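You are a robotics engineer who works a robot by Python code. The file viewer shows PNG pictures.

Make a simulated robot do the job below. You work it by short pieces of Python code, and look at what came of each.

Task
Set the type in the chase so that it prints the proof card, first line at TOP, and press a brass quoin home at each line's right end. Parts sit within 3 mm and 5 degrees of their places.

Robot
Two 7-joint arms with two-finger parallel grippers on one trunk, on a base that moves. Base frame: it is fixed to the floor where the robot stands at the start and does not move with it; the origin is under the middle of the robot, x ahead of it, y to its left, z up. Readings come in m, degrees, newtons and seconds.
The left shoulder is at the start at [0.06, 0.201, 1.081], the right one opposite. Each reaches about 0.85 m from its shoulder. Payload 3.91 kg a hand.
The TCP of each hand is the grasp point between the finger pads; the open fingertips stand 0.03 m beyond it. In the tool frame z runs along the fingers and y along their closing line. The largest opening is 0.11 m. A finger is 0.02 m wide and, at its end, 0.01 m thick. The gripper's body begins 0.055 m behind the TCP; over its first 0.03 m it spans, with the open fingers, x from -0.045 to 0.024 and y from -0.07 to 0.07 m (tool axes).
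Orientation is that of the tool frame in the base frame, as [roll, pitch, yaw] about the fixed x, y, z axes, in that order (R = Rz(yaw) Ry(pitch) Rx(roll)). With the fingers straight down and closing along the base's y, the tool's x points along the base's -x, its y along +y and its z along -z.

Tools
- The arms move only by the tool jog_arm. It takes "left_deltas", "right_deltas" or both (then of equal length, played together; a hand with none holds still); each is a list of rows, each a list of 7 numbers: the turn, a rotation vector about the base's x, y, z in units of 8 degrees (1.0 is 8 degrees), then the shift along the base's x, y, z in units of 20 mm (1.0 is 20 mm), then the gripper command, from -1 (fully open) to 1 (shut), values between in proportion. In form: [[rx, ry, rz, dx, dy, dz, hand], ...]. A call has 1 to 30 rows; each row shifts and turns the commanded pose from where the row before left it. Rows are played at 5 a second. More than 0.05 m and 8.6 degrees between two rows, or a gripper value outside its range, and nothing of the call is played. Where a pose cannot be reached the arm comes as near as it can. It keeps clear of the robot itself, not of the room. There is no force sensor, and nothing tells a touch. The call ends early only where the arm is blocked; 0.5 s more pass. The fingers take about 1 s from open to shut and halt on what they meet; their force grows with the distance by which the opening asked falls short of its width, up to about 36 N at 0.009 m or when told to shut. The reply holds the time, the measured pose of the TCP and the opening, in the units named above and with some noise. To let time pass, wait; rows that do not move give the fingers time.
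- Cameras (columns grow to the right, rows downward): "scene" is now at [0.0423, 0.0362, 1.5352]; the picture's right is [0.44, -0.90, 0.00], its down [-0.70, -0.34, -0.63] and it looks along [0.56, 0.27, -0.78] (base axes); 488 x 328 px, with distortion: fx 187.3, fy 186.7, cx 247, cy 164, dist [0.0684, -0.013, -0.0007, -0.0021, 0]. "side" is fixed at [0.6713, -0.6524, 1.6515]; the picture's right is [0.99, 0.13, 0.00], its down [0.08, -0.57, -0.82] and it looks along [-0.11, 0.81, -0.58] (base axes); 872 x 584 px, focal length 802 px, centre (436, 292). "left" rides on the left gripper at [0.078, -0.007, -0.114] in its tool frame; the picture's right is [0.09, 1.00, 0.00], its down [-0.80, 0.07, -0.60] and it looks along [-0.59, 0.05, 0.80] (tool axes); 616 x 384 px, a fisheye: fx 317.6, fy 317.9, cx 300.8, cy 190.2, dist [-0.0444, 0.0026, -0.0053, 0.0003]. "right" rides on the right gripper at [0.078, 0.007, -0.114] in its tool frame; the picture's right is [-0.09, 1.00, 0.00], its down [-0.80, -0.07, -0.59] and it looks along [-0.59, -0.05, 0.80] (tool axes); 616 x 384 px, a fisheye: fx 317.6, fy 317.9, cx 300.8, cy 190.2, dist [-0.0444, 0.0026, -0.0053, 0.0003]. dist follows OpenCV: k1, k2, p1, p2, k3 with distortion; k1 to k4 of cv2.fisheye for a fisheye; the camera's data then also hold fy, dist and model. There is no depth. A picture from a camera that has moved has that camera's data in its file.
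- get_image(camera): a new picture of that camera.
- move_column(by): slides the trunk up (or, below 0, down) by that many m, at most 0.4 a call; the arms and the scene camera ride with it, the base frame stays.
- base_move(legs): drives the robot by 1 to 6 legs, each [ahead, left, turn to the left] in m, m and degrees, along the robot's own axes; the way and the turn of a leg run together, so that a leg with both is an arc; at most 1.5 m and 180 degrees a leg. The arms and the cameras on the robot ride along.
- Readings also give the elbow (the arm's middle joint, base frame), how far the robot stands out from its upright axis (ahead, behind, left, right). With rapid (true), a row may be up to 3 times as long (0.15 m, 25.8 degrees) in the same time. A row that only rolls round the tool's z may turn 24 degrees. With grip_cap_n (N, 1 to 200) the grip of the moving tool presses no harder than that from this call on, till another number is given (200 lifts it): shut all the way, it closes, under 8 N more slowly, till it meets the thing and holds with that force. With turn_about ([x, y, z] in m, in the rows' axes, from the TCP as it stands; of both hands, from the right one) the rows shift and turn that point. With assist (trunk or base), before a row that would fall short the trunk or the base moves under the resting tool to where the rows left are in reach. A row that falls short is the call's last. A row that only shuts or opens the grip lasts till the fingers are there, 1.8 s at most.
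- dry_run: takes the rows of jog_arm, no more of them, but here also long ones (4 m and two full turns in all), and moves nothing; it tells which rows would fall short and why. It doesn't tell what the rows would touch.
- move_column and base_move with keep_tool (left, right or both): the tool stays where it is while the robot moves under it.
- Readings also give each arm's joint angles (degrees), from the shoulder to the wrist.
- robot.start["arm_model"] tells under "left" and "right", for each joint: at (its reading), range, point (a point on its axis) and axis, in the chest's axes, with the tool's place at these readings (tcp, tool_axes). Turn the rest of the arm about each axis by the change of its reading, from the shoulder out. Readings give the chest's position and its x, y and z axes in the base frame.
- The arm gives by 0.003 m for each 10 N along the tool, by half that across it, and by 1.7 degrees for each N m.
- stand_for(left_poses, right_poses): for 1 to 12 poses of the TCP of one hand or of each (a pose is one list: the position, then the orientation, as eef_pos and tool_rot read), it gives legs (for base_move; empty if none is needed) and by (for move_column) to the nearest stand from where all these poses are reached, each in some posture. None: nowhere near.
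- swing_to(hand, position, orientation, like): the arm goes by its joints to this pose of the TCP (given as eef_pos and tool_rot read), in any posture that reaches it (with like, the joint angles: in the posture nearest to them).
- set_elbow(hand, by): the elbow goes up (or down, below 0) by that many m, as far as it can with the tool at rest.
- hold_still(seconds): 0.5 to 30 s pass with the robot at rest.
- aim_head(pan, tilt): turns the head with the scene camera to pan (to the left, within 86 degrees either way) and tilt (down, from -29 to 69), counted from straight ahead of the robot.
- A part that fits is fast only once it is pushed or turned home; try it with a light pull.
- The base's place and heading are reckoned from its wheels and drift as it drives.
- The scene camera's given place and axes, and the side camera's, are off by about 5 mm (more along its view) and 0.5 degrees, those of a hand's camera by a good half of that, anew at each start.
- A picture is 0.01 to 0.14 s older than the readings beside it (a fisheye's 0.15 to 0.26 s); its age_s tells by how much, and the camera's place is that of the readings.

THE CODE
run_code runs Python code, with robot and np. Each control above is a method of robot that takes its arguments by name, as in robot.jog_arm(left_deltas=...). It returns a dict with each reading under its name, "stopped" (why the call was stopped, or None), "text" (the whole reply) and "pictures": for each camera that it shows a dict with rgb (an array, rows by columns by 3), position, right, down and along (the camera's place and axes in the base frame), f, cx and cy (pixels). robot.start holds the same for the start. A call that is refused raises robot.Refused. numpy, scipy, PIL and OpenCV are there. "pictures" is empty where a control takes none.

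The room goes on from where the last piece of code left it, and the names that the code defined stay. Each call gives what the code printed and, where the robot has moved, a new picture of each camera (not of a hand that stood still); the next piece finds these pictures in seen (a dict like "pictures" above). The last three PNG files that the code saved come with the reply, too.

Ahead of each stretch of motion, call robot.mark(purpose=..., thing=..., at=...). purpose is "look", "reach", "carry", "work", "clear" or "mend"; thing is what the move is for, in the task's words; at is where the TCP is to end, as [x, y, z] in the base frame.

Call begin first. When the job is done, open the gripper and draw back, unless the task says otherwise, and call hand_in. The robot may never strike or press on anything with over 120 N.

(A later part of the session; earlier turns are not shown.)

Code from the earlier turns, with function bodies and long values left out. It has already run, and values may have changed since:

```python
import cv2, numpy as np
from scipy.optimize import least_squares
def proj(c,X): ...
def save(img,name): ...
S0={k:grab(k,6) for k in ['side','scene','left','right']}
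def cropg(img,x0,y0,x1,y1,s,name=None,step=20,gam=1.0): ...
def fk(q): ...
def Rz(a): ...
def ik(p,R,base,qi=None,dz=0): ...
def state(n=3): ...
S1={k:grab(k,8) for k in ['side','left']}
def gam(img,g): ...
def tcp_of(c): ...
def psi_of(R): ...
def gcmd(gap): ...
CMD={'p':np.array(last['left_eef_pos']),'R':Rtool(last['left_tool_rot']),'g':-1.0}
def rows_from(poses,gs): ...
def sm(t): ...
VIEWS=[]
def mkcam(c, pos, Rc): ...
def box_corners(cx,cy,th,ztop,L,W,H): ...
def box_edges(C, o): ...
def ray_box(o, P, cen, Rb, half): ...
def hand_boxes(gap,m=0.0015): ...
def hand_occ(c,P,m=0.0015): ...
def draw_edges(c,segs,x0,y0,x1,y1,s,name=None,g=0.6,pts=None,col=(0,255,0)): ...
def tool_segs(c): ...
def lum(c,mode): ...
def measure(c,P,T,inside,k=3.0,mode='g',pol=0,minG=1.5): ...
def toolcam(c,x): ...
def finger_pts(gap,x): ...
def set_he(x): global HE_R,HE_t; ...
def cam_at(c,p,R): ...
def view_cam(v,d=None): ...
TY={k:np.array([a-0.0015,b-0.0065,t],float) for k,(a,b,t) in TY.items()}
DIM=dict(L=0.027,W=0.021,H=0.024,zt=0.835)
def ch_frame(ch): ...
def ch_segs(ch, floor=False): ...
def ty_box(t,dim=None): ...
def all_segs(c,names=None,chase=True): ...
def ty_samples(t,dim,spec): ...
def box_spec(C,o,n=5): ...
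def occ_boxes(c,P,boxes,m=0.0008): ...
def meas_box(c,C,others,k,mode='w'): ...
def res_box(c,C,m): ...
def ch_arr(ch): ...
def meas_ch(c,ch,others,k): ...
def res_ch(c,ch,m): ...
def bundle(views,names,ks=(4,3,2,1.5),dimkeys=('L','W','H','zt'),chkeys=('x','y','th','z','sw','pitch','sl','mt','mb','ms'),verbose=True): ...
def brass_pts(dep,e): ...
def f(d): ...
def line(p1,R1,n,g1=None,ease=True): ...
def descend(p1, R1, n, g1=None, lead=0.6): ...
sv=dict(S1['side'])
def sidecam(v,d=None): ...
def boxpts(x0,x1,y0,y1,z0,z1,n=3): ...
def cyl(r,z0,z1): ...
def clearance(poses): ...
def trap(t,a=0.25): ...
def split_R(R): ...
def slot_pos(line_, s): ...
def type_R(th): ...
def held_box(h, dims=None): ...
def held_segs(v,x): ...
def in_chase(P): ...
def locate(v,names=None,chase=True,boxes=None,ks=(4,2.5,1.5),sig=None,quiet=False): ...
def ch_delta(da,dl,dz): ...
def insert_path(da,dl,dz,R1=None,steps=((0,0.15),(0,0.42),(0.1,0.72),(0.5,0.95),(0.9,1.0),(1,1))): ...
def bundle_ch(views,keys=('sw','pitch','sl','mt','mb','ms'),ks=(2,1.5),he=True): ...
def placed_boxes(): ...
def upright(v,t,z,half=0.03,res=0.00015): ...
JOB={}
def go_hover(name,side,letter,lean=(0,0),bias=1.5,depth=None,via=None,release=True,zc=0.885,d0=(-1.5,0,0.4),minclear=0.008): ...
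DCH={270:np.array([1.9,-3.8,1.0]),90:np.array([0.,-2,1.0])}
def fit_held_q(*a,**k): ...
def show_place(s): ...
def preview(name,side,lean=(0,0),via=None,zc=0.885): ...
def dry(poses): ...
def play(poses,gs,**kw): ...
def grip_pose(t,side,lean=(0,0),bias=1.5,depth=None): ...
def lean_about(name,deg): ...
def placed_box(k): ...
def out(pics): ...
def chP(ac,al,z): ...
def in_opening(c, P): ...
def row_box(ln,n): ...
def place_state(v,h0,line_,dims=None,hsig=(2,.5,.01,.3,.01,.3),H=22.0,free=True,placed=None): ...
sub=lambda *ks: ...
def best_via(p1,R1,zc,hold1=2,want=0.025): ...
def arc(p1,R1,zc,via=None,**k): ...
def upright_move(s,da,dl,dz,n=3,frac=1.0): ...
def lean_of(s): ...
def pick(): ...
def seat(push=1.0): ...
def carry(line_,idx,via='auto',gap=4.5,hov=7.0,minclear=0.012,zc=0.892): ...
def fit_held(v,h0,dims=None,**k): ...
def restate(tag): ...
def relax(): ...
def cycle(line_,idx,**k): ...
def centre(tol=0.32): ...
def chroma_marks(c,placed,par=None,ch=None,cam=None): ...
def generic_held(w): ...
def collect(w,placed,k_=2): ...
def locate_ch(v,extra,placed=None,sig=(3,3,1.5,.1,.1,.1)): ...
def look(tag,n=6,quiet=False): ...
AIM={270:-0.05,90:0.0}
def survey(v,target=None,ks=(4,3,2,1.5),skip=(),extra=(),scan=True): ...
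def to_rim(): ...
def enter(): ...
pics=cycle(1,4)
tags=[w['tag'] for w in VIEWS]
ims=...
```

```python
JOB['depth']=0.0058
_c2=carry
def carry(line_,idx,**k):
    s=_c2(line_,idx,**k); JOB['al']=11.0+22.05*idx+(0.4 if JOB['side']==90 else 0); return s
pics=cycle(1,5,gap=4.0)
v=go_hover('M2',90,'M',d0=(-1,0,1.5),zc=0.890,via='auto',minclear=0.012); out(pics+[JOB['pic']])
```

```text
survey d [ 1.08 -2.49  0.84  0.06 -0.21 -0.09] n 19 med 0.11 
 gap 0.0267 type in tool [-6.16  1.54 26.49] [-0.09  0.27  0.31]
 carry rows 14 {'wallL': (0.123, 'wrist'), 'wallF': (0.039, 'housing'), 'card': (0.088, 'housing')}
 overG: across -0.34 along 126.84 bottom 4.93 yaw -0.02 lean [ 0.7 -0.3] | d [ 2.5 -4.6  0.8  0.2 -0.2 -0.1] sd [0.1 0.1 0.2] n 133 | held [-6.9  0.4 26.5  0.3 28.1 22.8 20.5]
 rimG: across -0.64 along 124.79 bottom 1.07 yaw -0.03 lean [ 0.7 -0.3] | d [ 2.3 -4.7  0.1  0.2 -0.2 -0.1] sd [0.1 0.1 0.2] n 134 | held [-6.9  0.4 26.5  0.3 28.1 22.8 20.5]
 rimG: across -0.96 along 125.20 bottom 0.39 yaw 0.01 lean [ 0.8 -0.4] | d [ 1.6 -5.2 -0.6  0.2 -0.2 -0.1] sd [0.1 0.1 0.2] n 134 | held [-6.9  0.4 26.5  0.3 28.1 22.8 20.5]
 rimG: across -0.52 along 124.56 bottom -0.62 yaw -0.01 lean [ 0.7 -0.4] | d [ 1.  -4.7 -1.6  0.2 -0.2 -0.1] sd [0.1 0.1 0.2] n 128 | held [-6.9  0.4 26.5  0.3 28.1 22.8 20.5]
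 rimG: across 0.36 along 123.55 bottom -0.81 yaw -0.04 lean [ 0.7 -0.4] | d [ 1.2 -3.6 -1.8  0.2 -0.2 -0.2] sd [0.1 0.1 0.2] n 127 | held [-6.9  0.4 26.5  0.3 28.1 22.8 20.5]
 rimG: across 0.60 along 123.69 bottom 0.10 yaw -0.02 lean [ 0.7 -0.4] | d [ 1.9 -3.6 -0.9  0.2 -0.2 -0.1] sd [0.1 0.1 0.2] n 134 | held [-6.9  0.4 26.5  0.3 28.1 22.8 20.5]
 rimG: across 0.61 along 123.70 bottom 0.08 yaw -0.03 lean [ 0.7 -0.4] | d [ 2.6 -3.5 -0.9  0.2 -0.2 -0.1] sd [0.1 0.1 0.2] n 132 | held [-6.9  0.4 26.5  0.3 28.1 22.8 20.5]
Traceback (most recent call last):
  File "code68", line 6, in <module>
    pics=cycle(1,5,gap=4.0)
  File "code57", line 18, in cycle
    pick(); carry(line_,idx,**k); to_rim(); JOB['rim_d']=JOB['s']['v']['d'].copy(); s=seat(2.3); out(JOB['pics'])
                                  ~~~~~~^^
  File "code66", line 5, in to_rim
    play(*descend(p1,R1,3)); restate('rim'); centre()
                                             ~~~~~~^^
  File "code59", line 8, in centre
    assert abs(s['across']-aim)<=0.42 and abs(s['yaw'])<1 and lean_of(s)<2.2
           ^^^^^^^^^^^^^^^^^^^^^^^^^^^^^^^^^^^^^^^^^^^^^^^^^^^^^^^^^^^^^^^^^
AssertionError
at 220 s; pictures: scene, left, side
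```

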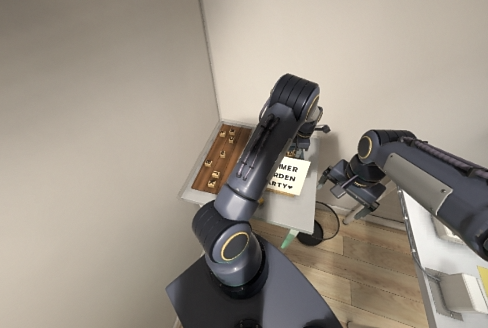

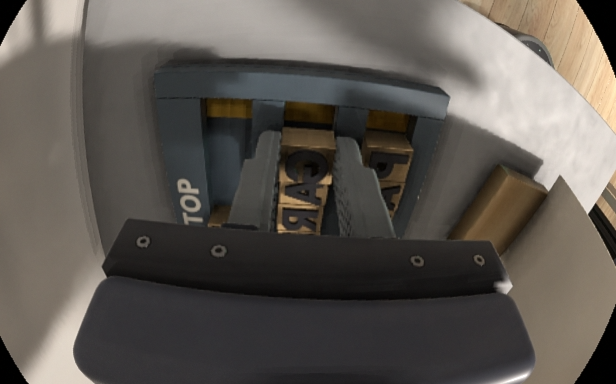

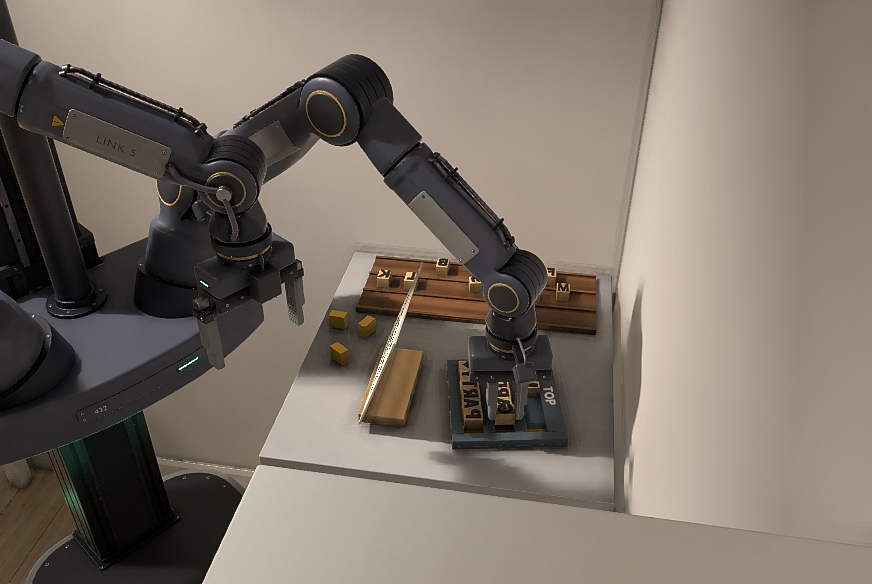

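```python
PLAY=0.6
def nudge(e,dz,tag='rim'):
    """shift across by e, taking up the arm's play when the direction changes"""
    s0=JOB['s']; b=JOB.get('b',0.0); cmd=e*0.9+(np.sign(e)*PLAY-b)
    play(*line(CMD['p']+ch_delta(cmd,0,dz),CMD['R'],1)); s=restate(tag)
    got=s['across']-s0['across']
    JOB['b']=np.sign(cmd)*PLAY if got*np.sign(cmd)>0.15 else float(np.clip(b+cmd,-PLAY,PLAY))
    return s
def centre(tol=0.38):
    s=JOB['s']; aim=AIM[JOB['side']]
    for i in range(5):
        e=aim-s['across']
        if abs(e)<=tol: break
        s=nudge(e,min(0,1.0-s['h']))
    assert abs(s['across']-aim)<=0.45 and abs(s['yaw'])<1 and lean_of(s)<2.2
def to_rim():
    s=JOB['s']; aim=AIM[JOB['side']]; da=aim-s['across']-{0:0.1,1:0.2,2:0}[JOB['line']]
    p1,R1=upright_move(s,da,JOB['start']+2.6-s['along'],1.8-s['h'],frac=1.0 if lean_of(s)>1.2 else 0)
    play(*descend(p1,R1,3)); s1=restate('rim'); got=s1['across']-s['across']
    JOB['b']=np.sign(got)*PLAY*(0.8 if abs(got)>0.25 else 0); centre()
JOB['b']=-PLAY
centre(); JOB['rim_d']=JOB['s']['v']['d'].copy(); s=seat(2.3); pics=[JOB['pics'][-1]]; out(pics)
assert abs(s['along']-JOB['al'])<1.5
relax()
v=go_hover('M2',90,'M',d0=(-1,0,1.5),zc=0.890,via='auto',minclear=0.012); out(pics+[JOB['pic']])
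```

```text
rimG: across 0.61 along 123.66 bottom 0.05 yaw -0.05 lean [ 0.7 -0.3] | d [ 3.2 -3.4 -0.9  0.2 -0.2 -0.1] sd [0.1 0.1 0.2] n 132 | held [-6.9  0.4 26.5  0.3 28.1 22.8 20.5]
 rimG: across -0.08 along 123.97 bottom -0.07 yaw 0.01 lean [ 0.6 -0.4] | d [ 3.2 -3.7 -1.   0.2 -0.2 -0.1] sd [0.1 0.1 0.2] n 136 | held [-6.9  0.4 26.5  0.3 28.1 22.8 20.5]
 enterG: across -0.29 along 123.78 bottom -2.78 yaw 0.11 lean [ 0.9 -0.4] | d [ 2.7 -3.6 -0.6  0.2 -0.1 -0.3] sd [0.1 0.1 0.2] n 123 | held [-6.9  0.4 26.5  0.3 28.1 22.8 20.5]
 inG: across -0.21 along 121.00 bottom -9.18 yaw 0.30 lean [ 1.1 -0.2] | d [ 2.8 -5.5 -0.6  0.2 -0.2 -0.1] sd [0.1 0.1 0.1] n 132 | held [-6.9  0.4 26.5  0.3 28.1 22.8 20.5]
M2 rows 19 {'wallL': (0.054, 'housing'), 'wallF': (0.05, 'wrist'), 'card': (0.086, 'housing')}
hoverM2 128 cmd [0.7512 0.5266 0.873 ] read-cmd [-0.3  2.6  1.5] rot err [-0.13 -0.2   0.39] gap 0.0381 q [ 48  50  -3  50 -11  64 -10] elb [0.47 0.49 1.22]
 survey d [-1.04  0.72  3.52 -0.14 -0.1  -0.1 ] n 76 med 0.16 ('M2', array([ 0.7514,  0.5265, 89.6708]), 'moved', array([ 0.3, -0.1,  0.2]), 'pts', 25)
at 228 s; pictures: scene, left, side, a.png
```

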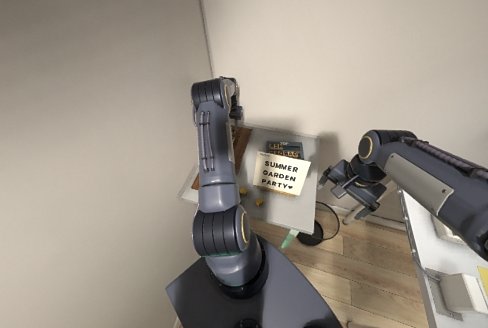

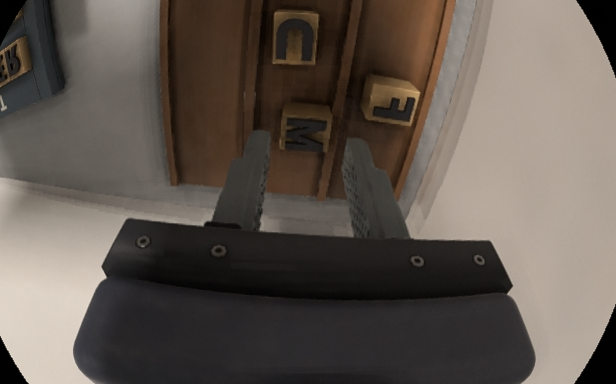

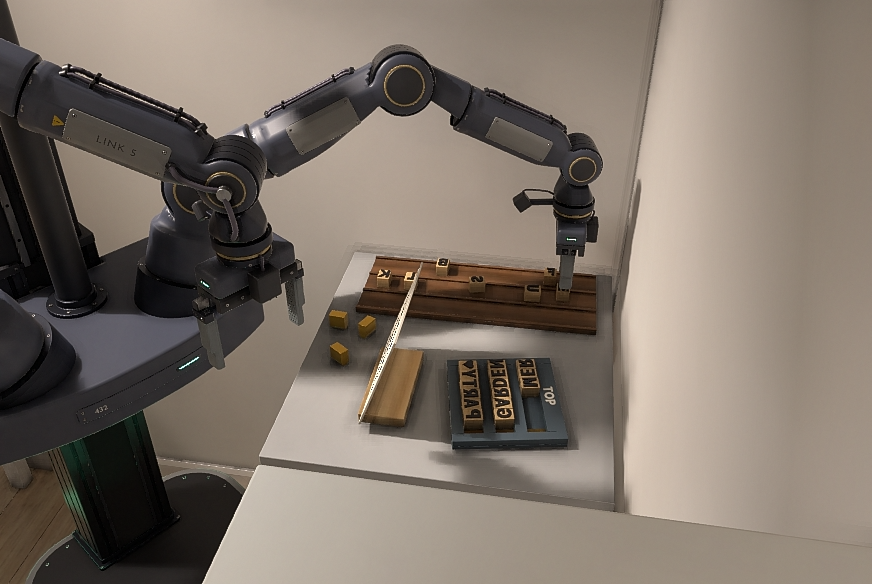

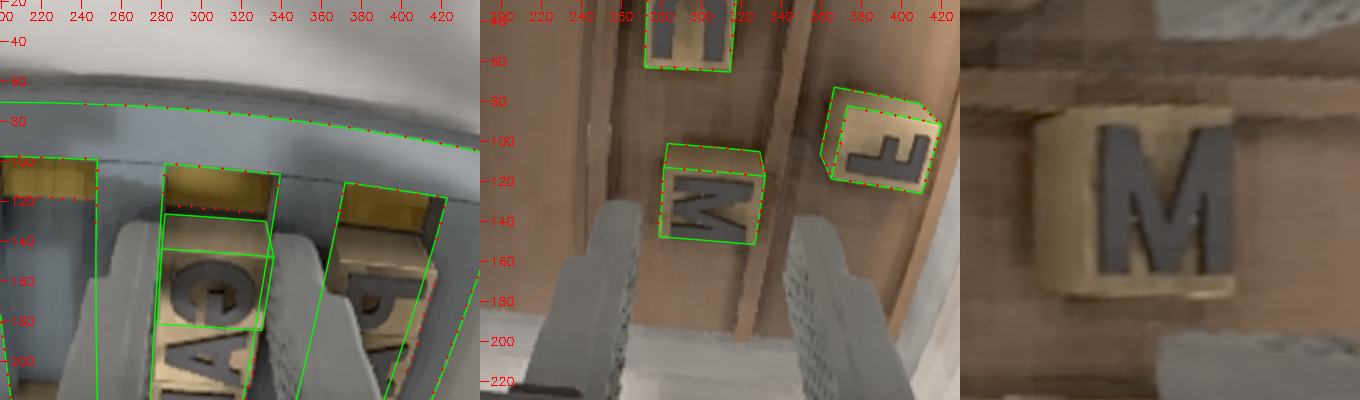

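```python
PLAY=0.7; JOB['depth']=0.0058
DCH[90]=np.array([0.3,0.3,0.3])
pics=cycle(0,3)
v=go_hover('U',270,'U',d0=(0,-1,2),zc=0.890,via='auto',minclear=0.012); out(pics+[JOB['pic']])
```

```text
survey d [-0.16  1.37  2.07 -0.14 -0.14 -0.07] n 51 med 0.13 
 gap 0.027 type in tool [ 0.02 -0.48 27.15] [-0.38  0.12 -0.44]
 carry rows 17 {'wallL': (0.055, 'housing'), 'wallF': (0.049, 'wrist'), 'card': (0.126, 'housing')}
 overM2: across 0.32 along 80.37 bottom 5.39 yaw 0.06 lean [-1.   0.2] | d [ 1.   1.6 -0.5 -0.2  0.2 -0.1] sd [0.1 0.3 0.3] n 177 | held [ 1.1  0.  27.5  0.1 28.1 22.  19.6]
 rimM2: across 0.44 along 81.27 bottom 2.68 yaw 0.07 lean [-1.   0.2] | d [ 1.7  1.   0.4 -0.2  0.2 -0.1] sd [0.1 0.3 0.3] n 173 | held [ 1.1  0.  27.5  0.1 28.1 22.  19.6]
 rimM2: across -0.18 along 81.24 bottom 1.47 yaw 0.09 lean [-1.   0.3] | d [ 2.1  1.2  0.8 -0.1  0.2 -0.1] sd [0.1 0.3 0.2] n 178 | held [ 1.1  0.  27.5  0.1 28.1 22.  19.6]
 enterM2: across -0.33 along 80.41 bottom -3.46 yaw 0.06 lean [-1.1  0.3] | d [ 1.8  1.9  0.6 -0.1  0.2 -0.1] sd [0.1 0.3 0.2] n 180 | held [ 1.1  0.  27.5  0.1 28.1 22.  19.6]
 inM2: across -0.78 along 78.52 bottom -8.61 yaw 0.09 lean [-0.9  0.4] | d [ 1.5 -1.3  1.2 -0.2  0.2 -0.2] sd [0.1 0.3 0.3] n 163 | held [ 1.1  0.  27.5  0.1 28.1 22.  19.6]
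U rows 28 {'wallL': (0.07, 'wrist'), 'wallF': (0.083, 'housing'), 'card': (0.076, 'cam')}
hoverU 135 cmd [0.6968 0.5134 0.8725] read-cmd [1.1 3.1 1.6] rot err [ 0.02 -0.14 -0.09] gap 0.038 q [ 36  43 -24  70   5  53  73] elb [0.46 0.44 1.27]
 survey d [ 1.36 -1.2   3.36  0.08 -0.19  0.02] n 51 med 0.17 ('U', array([0.6968, 0.516 , 1.0305]), 'moved', array([ 0.1, -0.3, -0.2]), 'pts', 25)
at 243 s; pictures: scene, left, side, a.png
```

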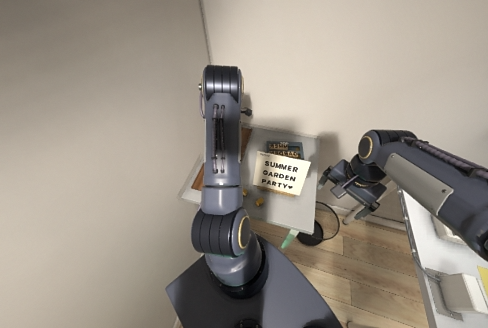

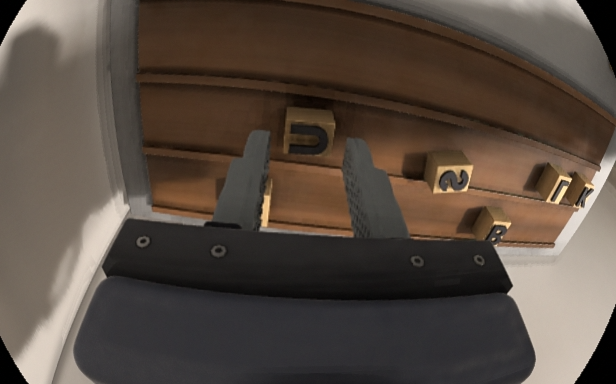

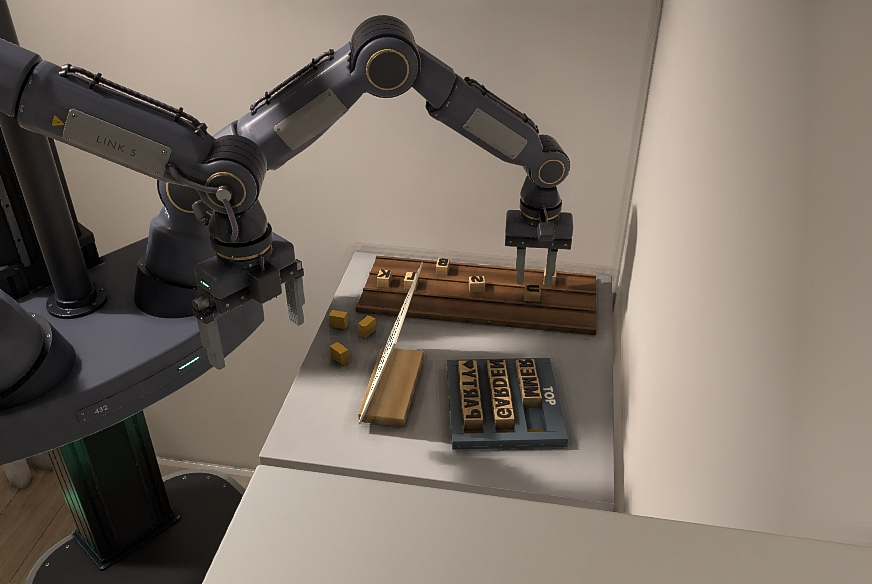

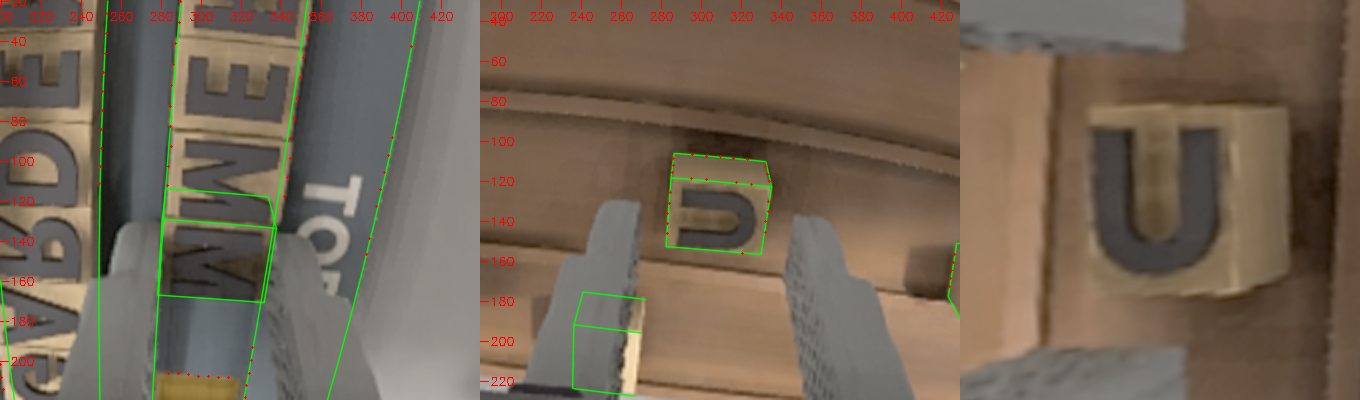

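```python
JOB['depth']=0.0058
DCH[270]=np.array([2.3,-3.6,0.8])
pics=cycle(0,4)
v=go_hover('S',270,'S',d0=(-1,-1,2.5),zc=0.890,via='auto',minclear=0.012); out(pics+[JOB['pic']])
# is the S the same when turned half round?
ims=[]
for w in (v,VIEWS[[w['tag'] for w in VIEWS].index('hoverA2')]):
    im=upright(w,TY['S'],DIM['zt']+0.002,0.018,0.00009).astype(float); m=((im[...,0]-im[...,2])<20).astype(np.float32); m[:55]=0; m[345:]=0; m[:,:85]=0; m[:,315:]=0
    cy,cx=np.argwhere(m>0).mean(0); M=np.array([[-1,0,2*cx],[0,-1,2*cy]]); m2=cv2.warpAffine(m,M,m.shape[::-1])
    print('overlap with itself turned',(m*m2).sum()/np.maximum(m,m2).sum()); ims.append(np.stack([m,m2,m2],2)*255)
save(np.hstack(ims),'b.png')
```

```text
survey d [ 3.63 -2.73  2.22  0.08 -0.17 -0.07] n 28 med 0.24 
 gap 0.0272 type in tool [-5.43  2.31 27.46] [-0.15  0.09  0.05]
 carry rows 14 {'wallL': (0.071, 'wrist'), 'wallF': (0.078, 'housing'), 'card': (0.122, 'housing')}
 overU: across -0.63 along 105.18 bottom 5.92 yaw -0.32 lean [ 0.3 -0.1] | d [ 1.5 -3.7 -0.   0.2 -0.2 -0.1] sd [0.1 0.1 0.3] n 132 | held [-5.4  0.3 27.3  0.1 28.1 22.5 20.1]
 rimU: across 0.58 along 102.81 bottom 1.30 yaw 0.18 lean [ 0.2 -0.5] | d [ 2.3 -3.4 -0.6  0.2 -0.2 -0. ] sd [0.1 0.1 0.2] n 132 | held [-5.4  0.3 27.3  0.1 28.1 22.5 20.1]
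 rimU: across 0.40 along 103.08 bottom 0.51 yaw 0.21 lean [ 0.  -0.5] | d [ 4.1 -3.3 -1.1  0.2 -0.2 -0.1] sd [0.1 0.1 0.2] n 132 | held [-5.4  0.3 27.3  0.1 28.1 22.5 20.1]
 rimU: across -0.85 along 103.19 bottom 0.46 yaw 0.23 lean [ 0.  -0.5] | d [ 3.3 -3.6 -1.1  0.2 -0.2 -0.1] sd [0.1 0.1 0.2] n 130 | held [-5.4  0.3 27.3  0.1 28.1 22.5 20.1]
 rimU: across -0.54 along 103.39 bottom 0.70 yaw 0.23 lean [ 0.2 -0.4] | d [ 1.4 -4.  -0.9  0.2 -0.2 -0.1] sd [0.1 0.1 0.2] n 130 | held [-5.4  0.3 27.3  0.1 28.1 22.5 20.1]
 rimU: across 0.46 along 103.37 bottom 0.52 yaw 0.23 lean [ 0.2 -0.4] | d [ 2.  -3.9 -1.1  0.2 -0.2 -0.1] sd [0.1 0.1 0.2] n 132 | held [-5.4  0.3 27.3  0.1 28.1 22.5 20.1]
 rimU: across 0.09 along 102.90 bottom -0.07 yaw 0.21 lean [ 0.1 -0.4] | d [ 3.4 -3.2 -1.6  0.2 -0.2 -0.1] sd [0.1 0.1 0.2] n 132 | held [-5.4  0.3 27.3  0.1 28.1 22.5 20.1]
 enterU: across -0.60 along 103.48 bottom 0.22 yaw 0.22 lean [ 0.3 -0.4] | d [ 2.7 -3.9  1.8  0.2 -0.2 -0.1] sd [0.1 0.1 0.2] n 130 | held [-5.4  0.3 27.3  0.1 28.1 22.5 20.1]
 enterU: across -0.39 along 103.93 bottom -0.86 yaw 0.30 lean [ 0.3 -0.3] | d [ 2.3 -4.4  0.7  0.2 -0.2 -0.1] sd [0.1 0.1 0.3] n 129 | held [-5.4  0.3 27.3  0.1 28.1 22.5 20.1]
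 enterU: across -0.07 along 103.26 bottom -2.91 yaw 0.34 lean [ 0.2 -0.4] | d [ 2.2 -3.7 -0.1  0.2 -0.2 -0.1] sd [0.1 0.1 0.2] n 129 | held [-5.4  0.3 27.3  0.1 28.1 22.5 20.1]
 inU: across 0.62 along 99.15 bottom -9.74 yaw 0.30 lean [ 0.  -0.2] | d [ 3.4 -5.7 -0.7  0.2 -0.2  0. ] sd [0.1 0.1 0.2] n 130 | held [-5.4  0.3 27.3  0.1 28.1 22.5 20.1]
S rows 14 {'wallL': (0.059, 'wrist'), 'wallF': (0.08, 'housing'), 'card': (0.071, 'housing')}
hoverS 148 cmd [0.5964 0.5298 0.872 ] read-cmd [4.  3.8 1. ] rot err [-0.04  0.2  -0.26] gap 0.0378 q [ 35  32 -28  94   6  41  76] elb [0.41 0.45 1.32]
 survey d [ 1.88 -1.17  2.65  0.15 -0.14 -0.08] n 90 med 0.15 ('S', array([ 0.5946,  0.5325, 10.6804]), 'moved', array([-0.1, -0.1,  0.2]), 'pts', 24)
overlap with itself turned 0.9213647
overlap with itself turned 0.8689421
at 258 s; pictures: scene, left, side, a.png, b.png
```

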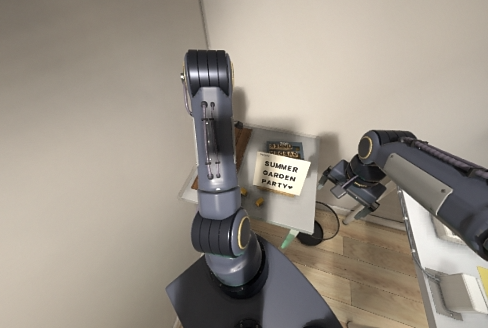

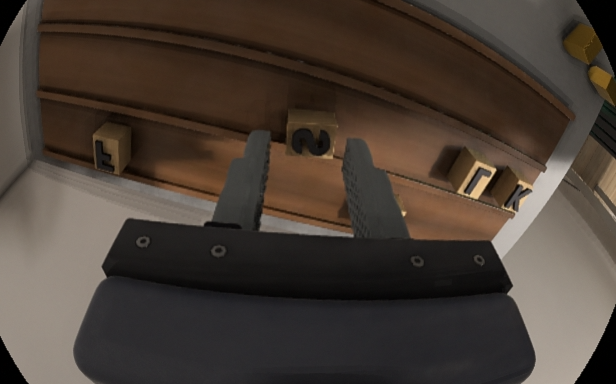

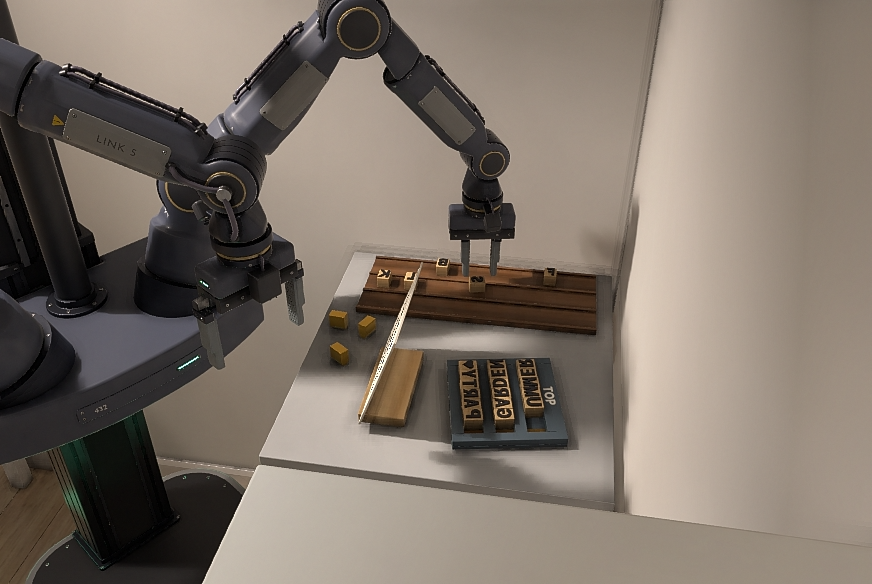

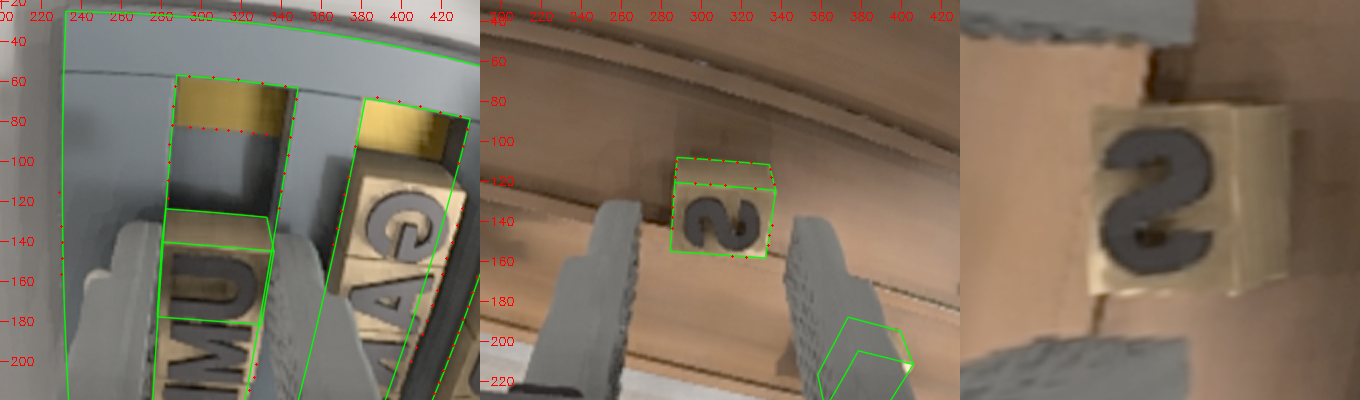

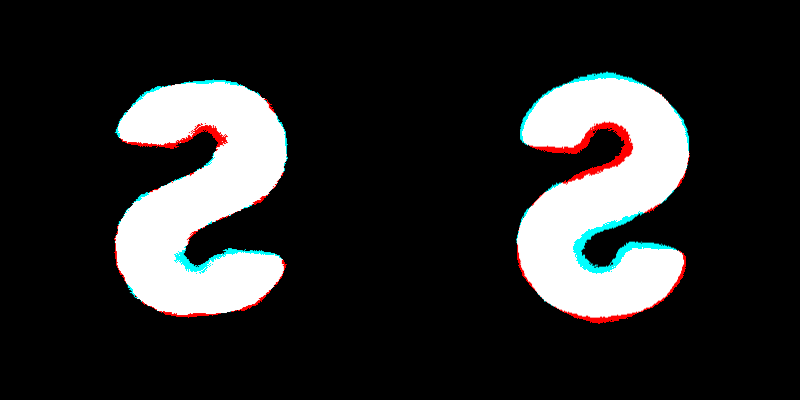

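```python
def centre(tol=0.5):
    s=JOB['s']; aim=AIM[JOB['side']]
    for i in range(4):
        e=aim-s['across']
        if abs(e)<=(tol if i==0 else 0.7): break
        s=nudge(e,min(0,0.6-s['h']))
    assert abs(s['across']-aim)<=0.9 and abs(s['yaw'])<1 and lean_of(s)<2.2
def enter():
    s=JOB['s']; aim=AIM[JOB['side']]; e=aim-s['across']
    da=0.6*e+((np.sign(e)*PLAY-JOB.get('b',0))*0.7 if abs(e)>0.4 else 0)
    p0=CMD['p'].copy(); dz=-3.0-s['h']
    play([(p0+ch_delta(da*0.8,0,dz*0.4),CMD['R']),(p0+ch_delta(da,0,dz),CMD['R'])],[CMD['g']]*2); s=restate('enter')
    for i in range(3):
        if s['h']<-1.3 and abs(s['across'])<0.8: return
        da=aim-s['across']; da=np.sign(da)*(abs(da)+0.5) if abs(da)>0.3 else 0
        play(*line(CMD['p']+ch_delta(da,0,-1.0 if abs(s['across'])<0.45 else 0),CMD['R'],1)); s=restate('enter')
    if not(s['h']<-1.3 and abs(s['across'])<0.8): JOB['pics'].append(show_place(s)); out(JOB['pics']); raise RuntimeError('has not entered')
JOB['depth']=0.006
pics=cycle(0,5,gap=4.0); out(pics)
tags=[w['tag'] for w in VIEWS]
ims=[cropg(VIEWS[tags.index('hoverR2')]['rgb'],455,0,575,100,5,gam=0.6),cropg(VIEWS[tags.index('hoverP')]['rgb'],0,60,90,185,4,gam=0.6),cropg(S0['left']['rgb'],175,30,275,130,5,gam=0.8)]
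save(np.hstack(ims),'b.png')
ims=[cropg(S1['side']['rgb'],320,302,385,372,10,gam=0.7),cropg(S0['side']['rgb'],320,302,385,372,10,gam=0.7)]
save(np.hstack(ims),'c.png')
```

```text
survey d [ 1.08 -2.94  1.88  0.15 -0.21 -0.06] n 61 med 0.18 
 gap 0.0268 type in tool [-5.39 -1.11 27.65] [-0.09  0.19  0.45]
 carry rows 16 {'wallL': (0.059, 'wrist'), 'wallF': (0.073, 'housing'), 'card': (0.067, 'housing')}
 overS: across 1.65 along 127.73 bottom 9.73 yaw 0.43 lean [-0.2 -0.4] | d [ 3.4 -5.   3.   0.2 -0.2 -0.1] sd [0.1 0.2 0.3] n 138 | held [-5.2  0.2 27.6  0.2 28.1 22.4 20.1]
 rimS: across -0.04 along 124.50 bottom -0.17 yaw -0.18 lean [-0.1 -0.3] | d [ 3.4 -4.6  1.1  0.2 -0.2 -0.1] sd [0.1 0.1 0.3] n 133 | held [-5.2  0.2 27.6  0.2 28.1 22.4 20.1]
 enterS: across -0.05 along 124.09 bottom -2.06 yaw -0.07 lean [-0.2 -0.4] | d [ 3.4 -4.3  2.   0.2 -0.2 -0.1] sd [0.1 0.1 0.3] n 126 | held [-5.2  0.2 27.6  0.2 28.1 22.4 20.1]
 inS: across 0.01 along 120.91 bottom -10.59 yaw -0.15 lean [ 0.  -0.1] | d [ 3.6 -6.   0.7  0.2 -0.2 -0.1] sd [0.1 0.1 0.3] n 133 | held [-5.2  0.2 27.6  0.2 28.1 22.4 20.1]
at 266 s; pictures: scene, left, side, a.png, b.png, c.png
```

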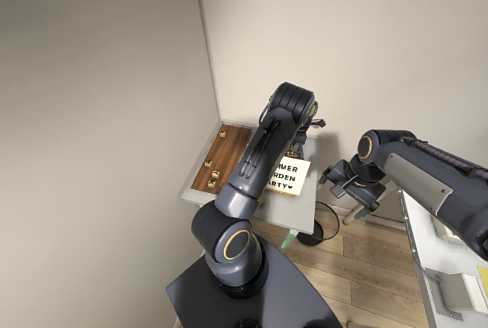

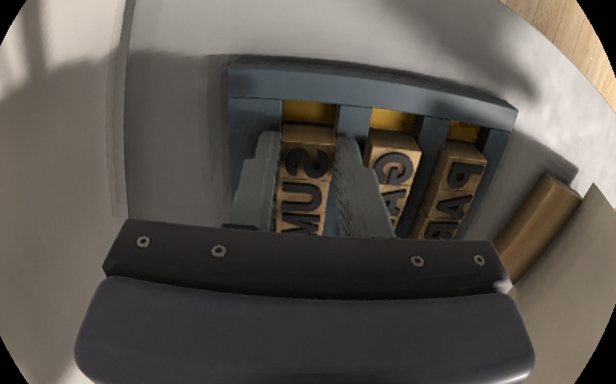

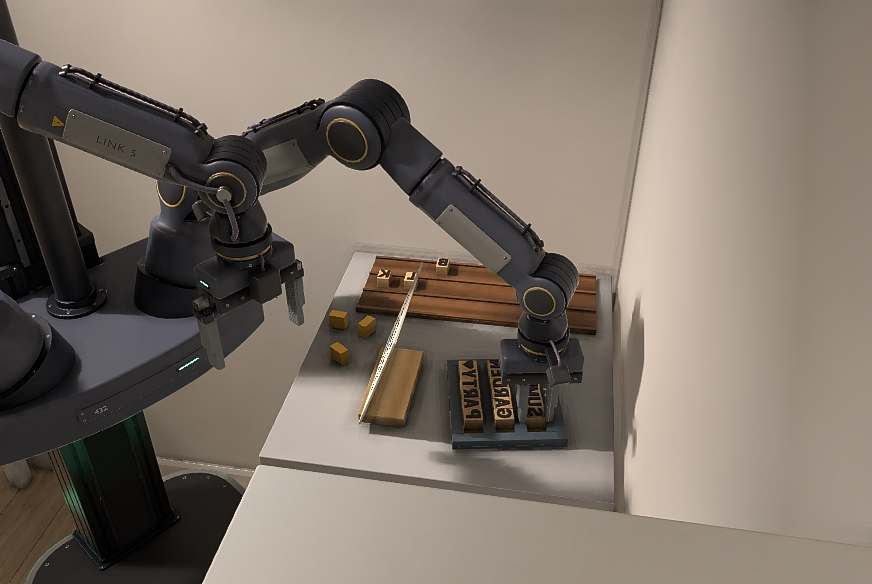

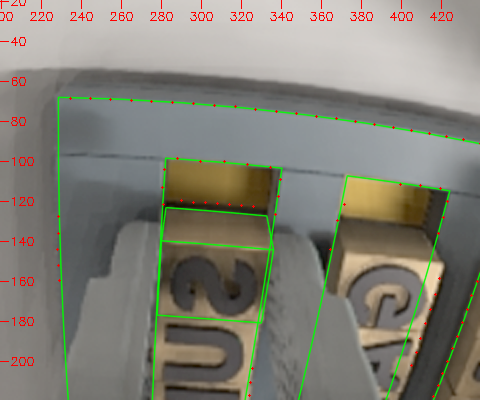

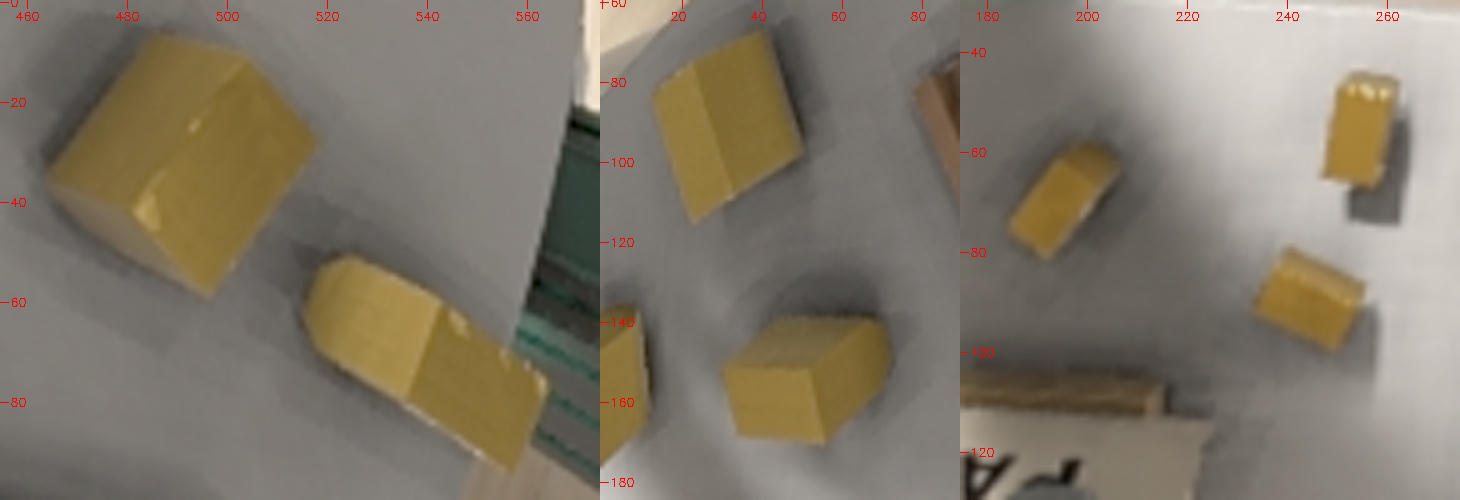

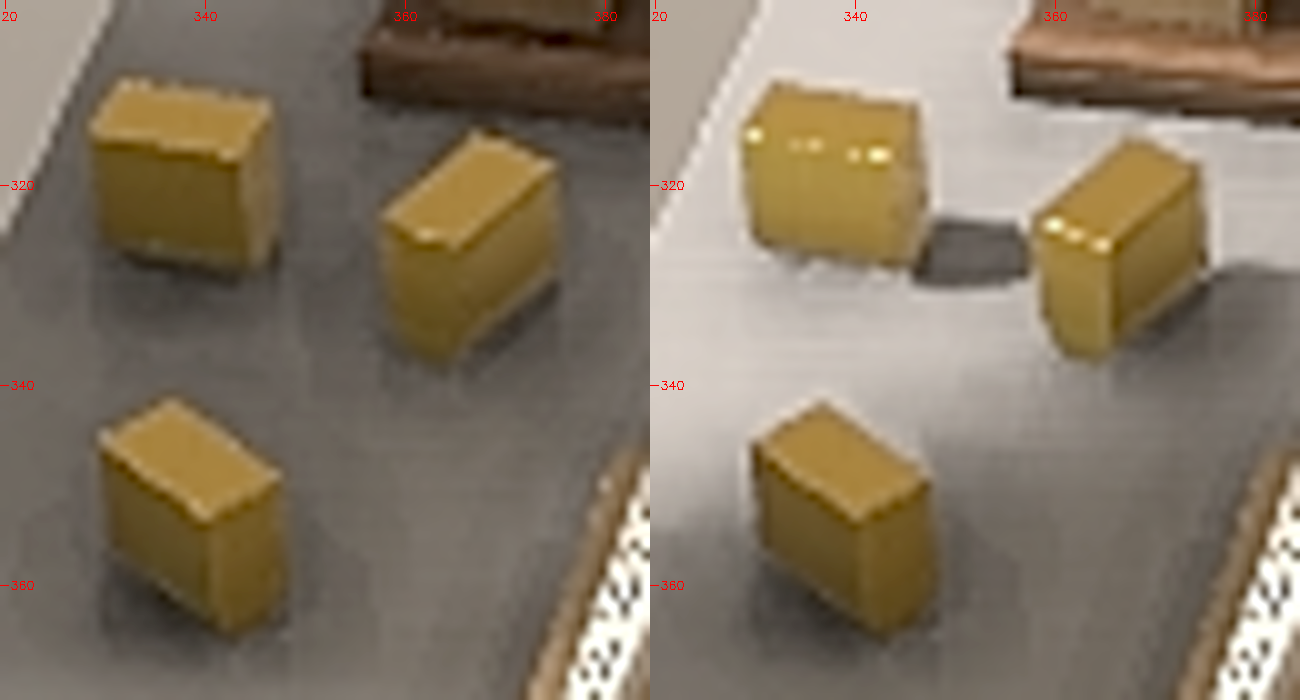

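```python
from scipy.spatial import ConvexHull
def q_local(dm):
    L,W,H,c,k=dm  # top at 0, z up
    V=[(a*L/2,b*W/2,0) for a,b in ((1,1),(-1,1),(-1,-1),(1,-1))]
    V+=[(a*L/2,b*W/2,-(H-c)) for a,b in ((1,1),(-1,1),(-1,-1),(1,-1))]
    V+=[(a*L/2,b*(W/2-k),-H) for a,b in ((1,1),(-1,1),(-1,-1),(1,-1))]
    return np.array(V,float)/1000
def q_verts(q,dm,zt): return q_local(dm)@Rz(q[2]).T+[q[0],q[1],zt]
def sil_meas(c,V,k,occ=None,n=6,minG=3):
    d=V-np.array(c['position']); m=d.mean(0); m/=np.linalg.norm(m); e1=np.cross(m,[0.3,0.5,0.1]); e1/=np.linalg.norm(e1); e2=np.cross(m,e1)
    hull=ConvexHull(np.c_[d@e1,d@e2]/(d@m)[:,None]).vertices; I=[];J=[];A=[]
    for a,b in zip(hull,np.roll(hull,-1)):
        ln=np.linalg.norm(proj(c,V[a])-proj(c,V[b]))
        if ln<2.5: continue
        for t in np.linspace(0.2,0.8,int(np.clip(ln/3,1,10))+1): I.append(a);J.append(b);A.append(t)
    i,j,a=np.array(I),np.array(J),np.array(A); P=V[i]*(1-a[:,None])+V[j]*a[:,None]; T=V[j]-V[i]; T/=np.linalg.norm(T,axis=1,keepdims=True)
    if '_Lq' not in c: f_=c['rgb'].astype(np.float32); c['_Lq']=(f_[...,0]+f_[...,1])/2-f_[...,2]
    uv,nn,ok,g=measure(c,P,T,V.mean(0),k,'q',-1,minG=minG)
    if occ is not None: ok&=~occ(P)
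    return dict(spec=(i[ok],j[ok],a[ok]),uv=uv[ok],n=nn[ok],w=np.ones(ok.sum()))
QS={'Qa':np.array([0.367,0.400,-8.]),'Qb':np.array([0.416,0.387,65.]),'Qc':np.array([0.388,0.313,-42.])}
QD=np.array([27,16.5,30,6,2.5]); QZ=0.823
tags=[w['tag'] for w in VIEWS]
sv['rgb']=S1['side']['rgb']
QV=[(sv,sidecam,['Qa','Qb','Qc']),(S0['left'],view_cam,['Qa','Qb','Qc']),(VIEWS[tags.index('hoverR2')],view_cam,['Qa','Qb']),(VIEWS[tags.index('hoverP')],view_cam,['Qa','Qb']),(VIEWS[tags.index('hoverM1')],view_cam,['Qa'])]
x=np.r_[np.concatenate([QS[k]*[1000,1000,1] for k in QS]),QD,QZ*1000,np.zeros(6*len(QV))]
def unq(x): return {k:x[3*i:3*i+3]/[1000,1000,1] for i,k in enumerate(QS)},x[9:14],x[14]/1000,x[15:].reshape(-1,6)
for k_ in (6,4,3,2,1.5):
    qs,dm,zt,dd=unq(x); M=[]
    for (w,cf,nm),d in zip(QV,dd):
        c=cf(w,w['d']+d); M.append({k:sil_meas(c,q_verts(qs[k],dm,zt),k_*(0.5 if w is sv else 1)) for k in nm})
    def f(x):
        qs,dm,zt,dd=unq(x); r=np.concatenate([res_box(cf(w,w['d']+d),q_verts(qs[k],dm,zt),m[k]) for (w,cf,nm),d,m in zip(QV,dd,M) for k in nm])/0.4
        return np.r_[np.sign(r)*np.sqrt(2*np.log1p(r*r/2)),(dd/[1.5,1.5,0.7,.1,.1,.2]).ravel(),(dm-QD)/3]
    s_=least_squares(f,x); x=s_.x
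qs,dm,zt,dd=unq(x); print(qs,dm,zt,'bottom',zt-dm[2]/1000,np.median(np.abs(s_.fun))*0.4); print(dd.round(1))
QS=qs; QD=dm; QZ=zt
QE=[(i,(i+1)%4) for i in range(4)]+[(i,i+4) for i in range(8)]+[(8+i,8+(i+1)%4) for i in range(4)]
def q_segs(V): return [(V[i],V[j]) for i,j in QE]
ims=[]
for ((w,cf,nm),d,m),box in zip(zip(QV,dd,M),((320,302,385,372,7),(175,30,275,128,5),(455,0,575,98,5),(0,60,90,182,4))):
    c=cf(w,w['d']+d); ims.append(draw_edges(c,sum([q_segs(q_verts(qs[k],dm,zt)) for k in nm],[]),*box,pts=np.vstack([m[k]['uv'] for k in nm]))[:488])
save(np.hstack(ims),'a.png')
```

```text
{'Qa': array([ 0.3665,  0.3995, -7.6646]), 'Qb': array([ 0.4191,  0.3865, 64.0534]), 'Qc': array([  0.3884,   0.3097, -39.6128])} [27.3587 15.3781 26.9192  6.66    2.7375] 0.8257374370040171 bottom 0.7988182807462264 0.13541753431399708
[[-0.   1.8  0.6 -0.   0.  -0. ]
 [-0.1 -0.   0.5  0.  -0.  -0. ]
 [-1.6  0.4 -0.3  0.   0.1  0.2]
 [ 1.6 -2.  -0.  -0.  -0.2 -0.3]
 [ 0.1 -0.1 -0.8  0.   0.   0. ]]
at 266 s; pictures: a.png
```

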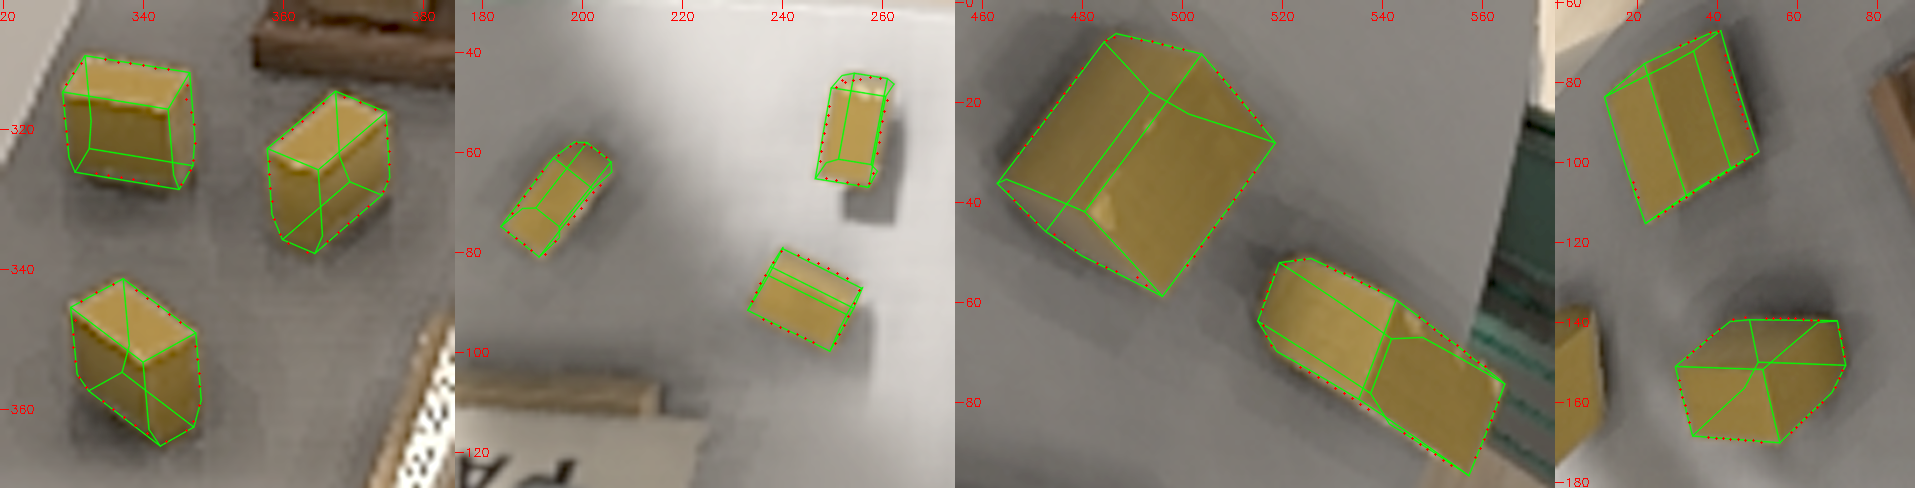

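```python
def ch_ortho(w,z,al0,al1,res=0.1,ac0=-65,ac1=65,g=0.55,cam=None):
    c=cam or view_cam(w); A,B=np.meshgrid(np.arange(ac1,ac0,-res),np.arange(al0,al1,res),indexing='ij')
    uv=proj(c,chP(A.ravel(),B.ravel(),np.full(A.size,z))).astype(np.float32)
    im=np.ascontiguousarray(gam(cv2.remap(w['rgb'],uv[:,0].reshape(A.shape),uv[:,1].reshape(A.shape),cv2.INTER_CUBIC),g))
    return im
def ticks(im,al0,res,marks,col=(255,0,0)):
    for m in marks:
        X=int(round((m-al0)/res))
        for y in range(0,im.shape[0],40): cv2.line(im,(X,y),(X,y+8),col,1)
        cv2.putText(im,'%g'%m,(X-12,22),0,0.4,col,1)
    return im
tags=[w['tag'] for w in VIEWS]
ims=[]
for t in ('overS','inU','inG'):
    w=VIEWS[tags.index(t)]; ims.append(ticks(ch_ortho(w,9.9,82,156,0.14),82,0.14,(88,110,132,135,150.8)))
save(np.hstack(ims),'a.png')
w=VIEWS[tags.index('overS')]
save(np.hstack([ticks(ch_ortho(w,z,120,160,0.14),120,0.14,(132,135,150.8)) for z in (0,-10.9)]),'b.png')
```

```text
at 266 s; pictures: a.png, b.png
```

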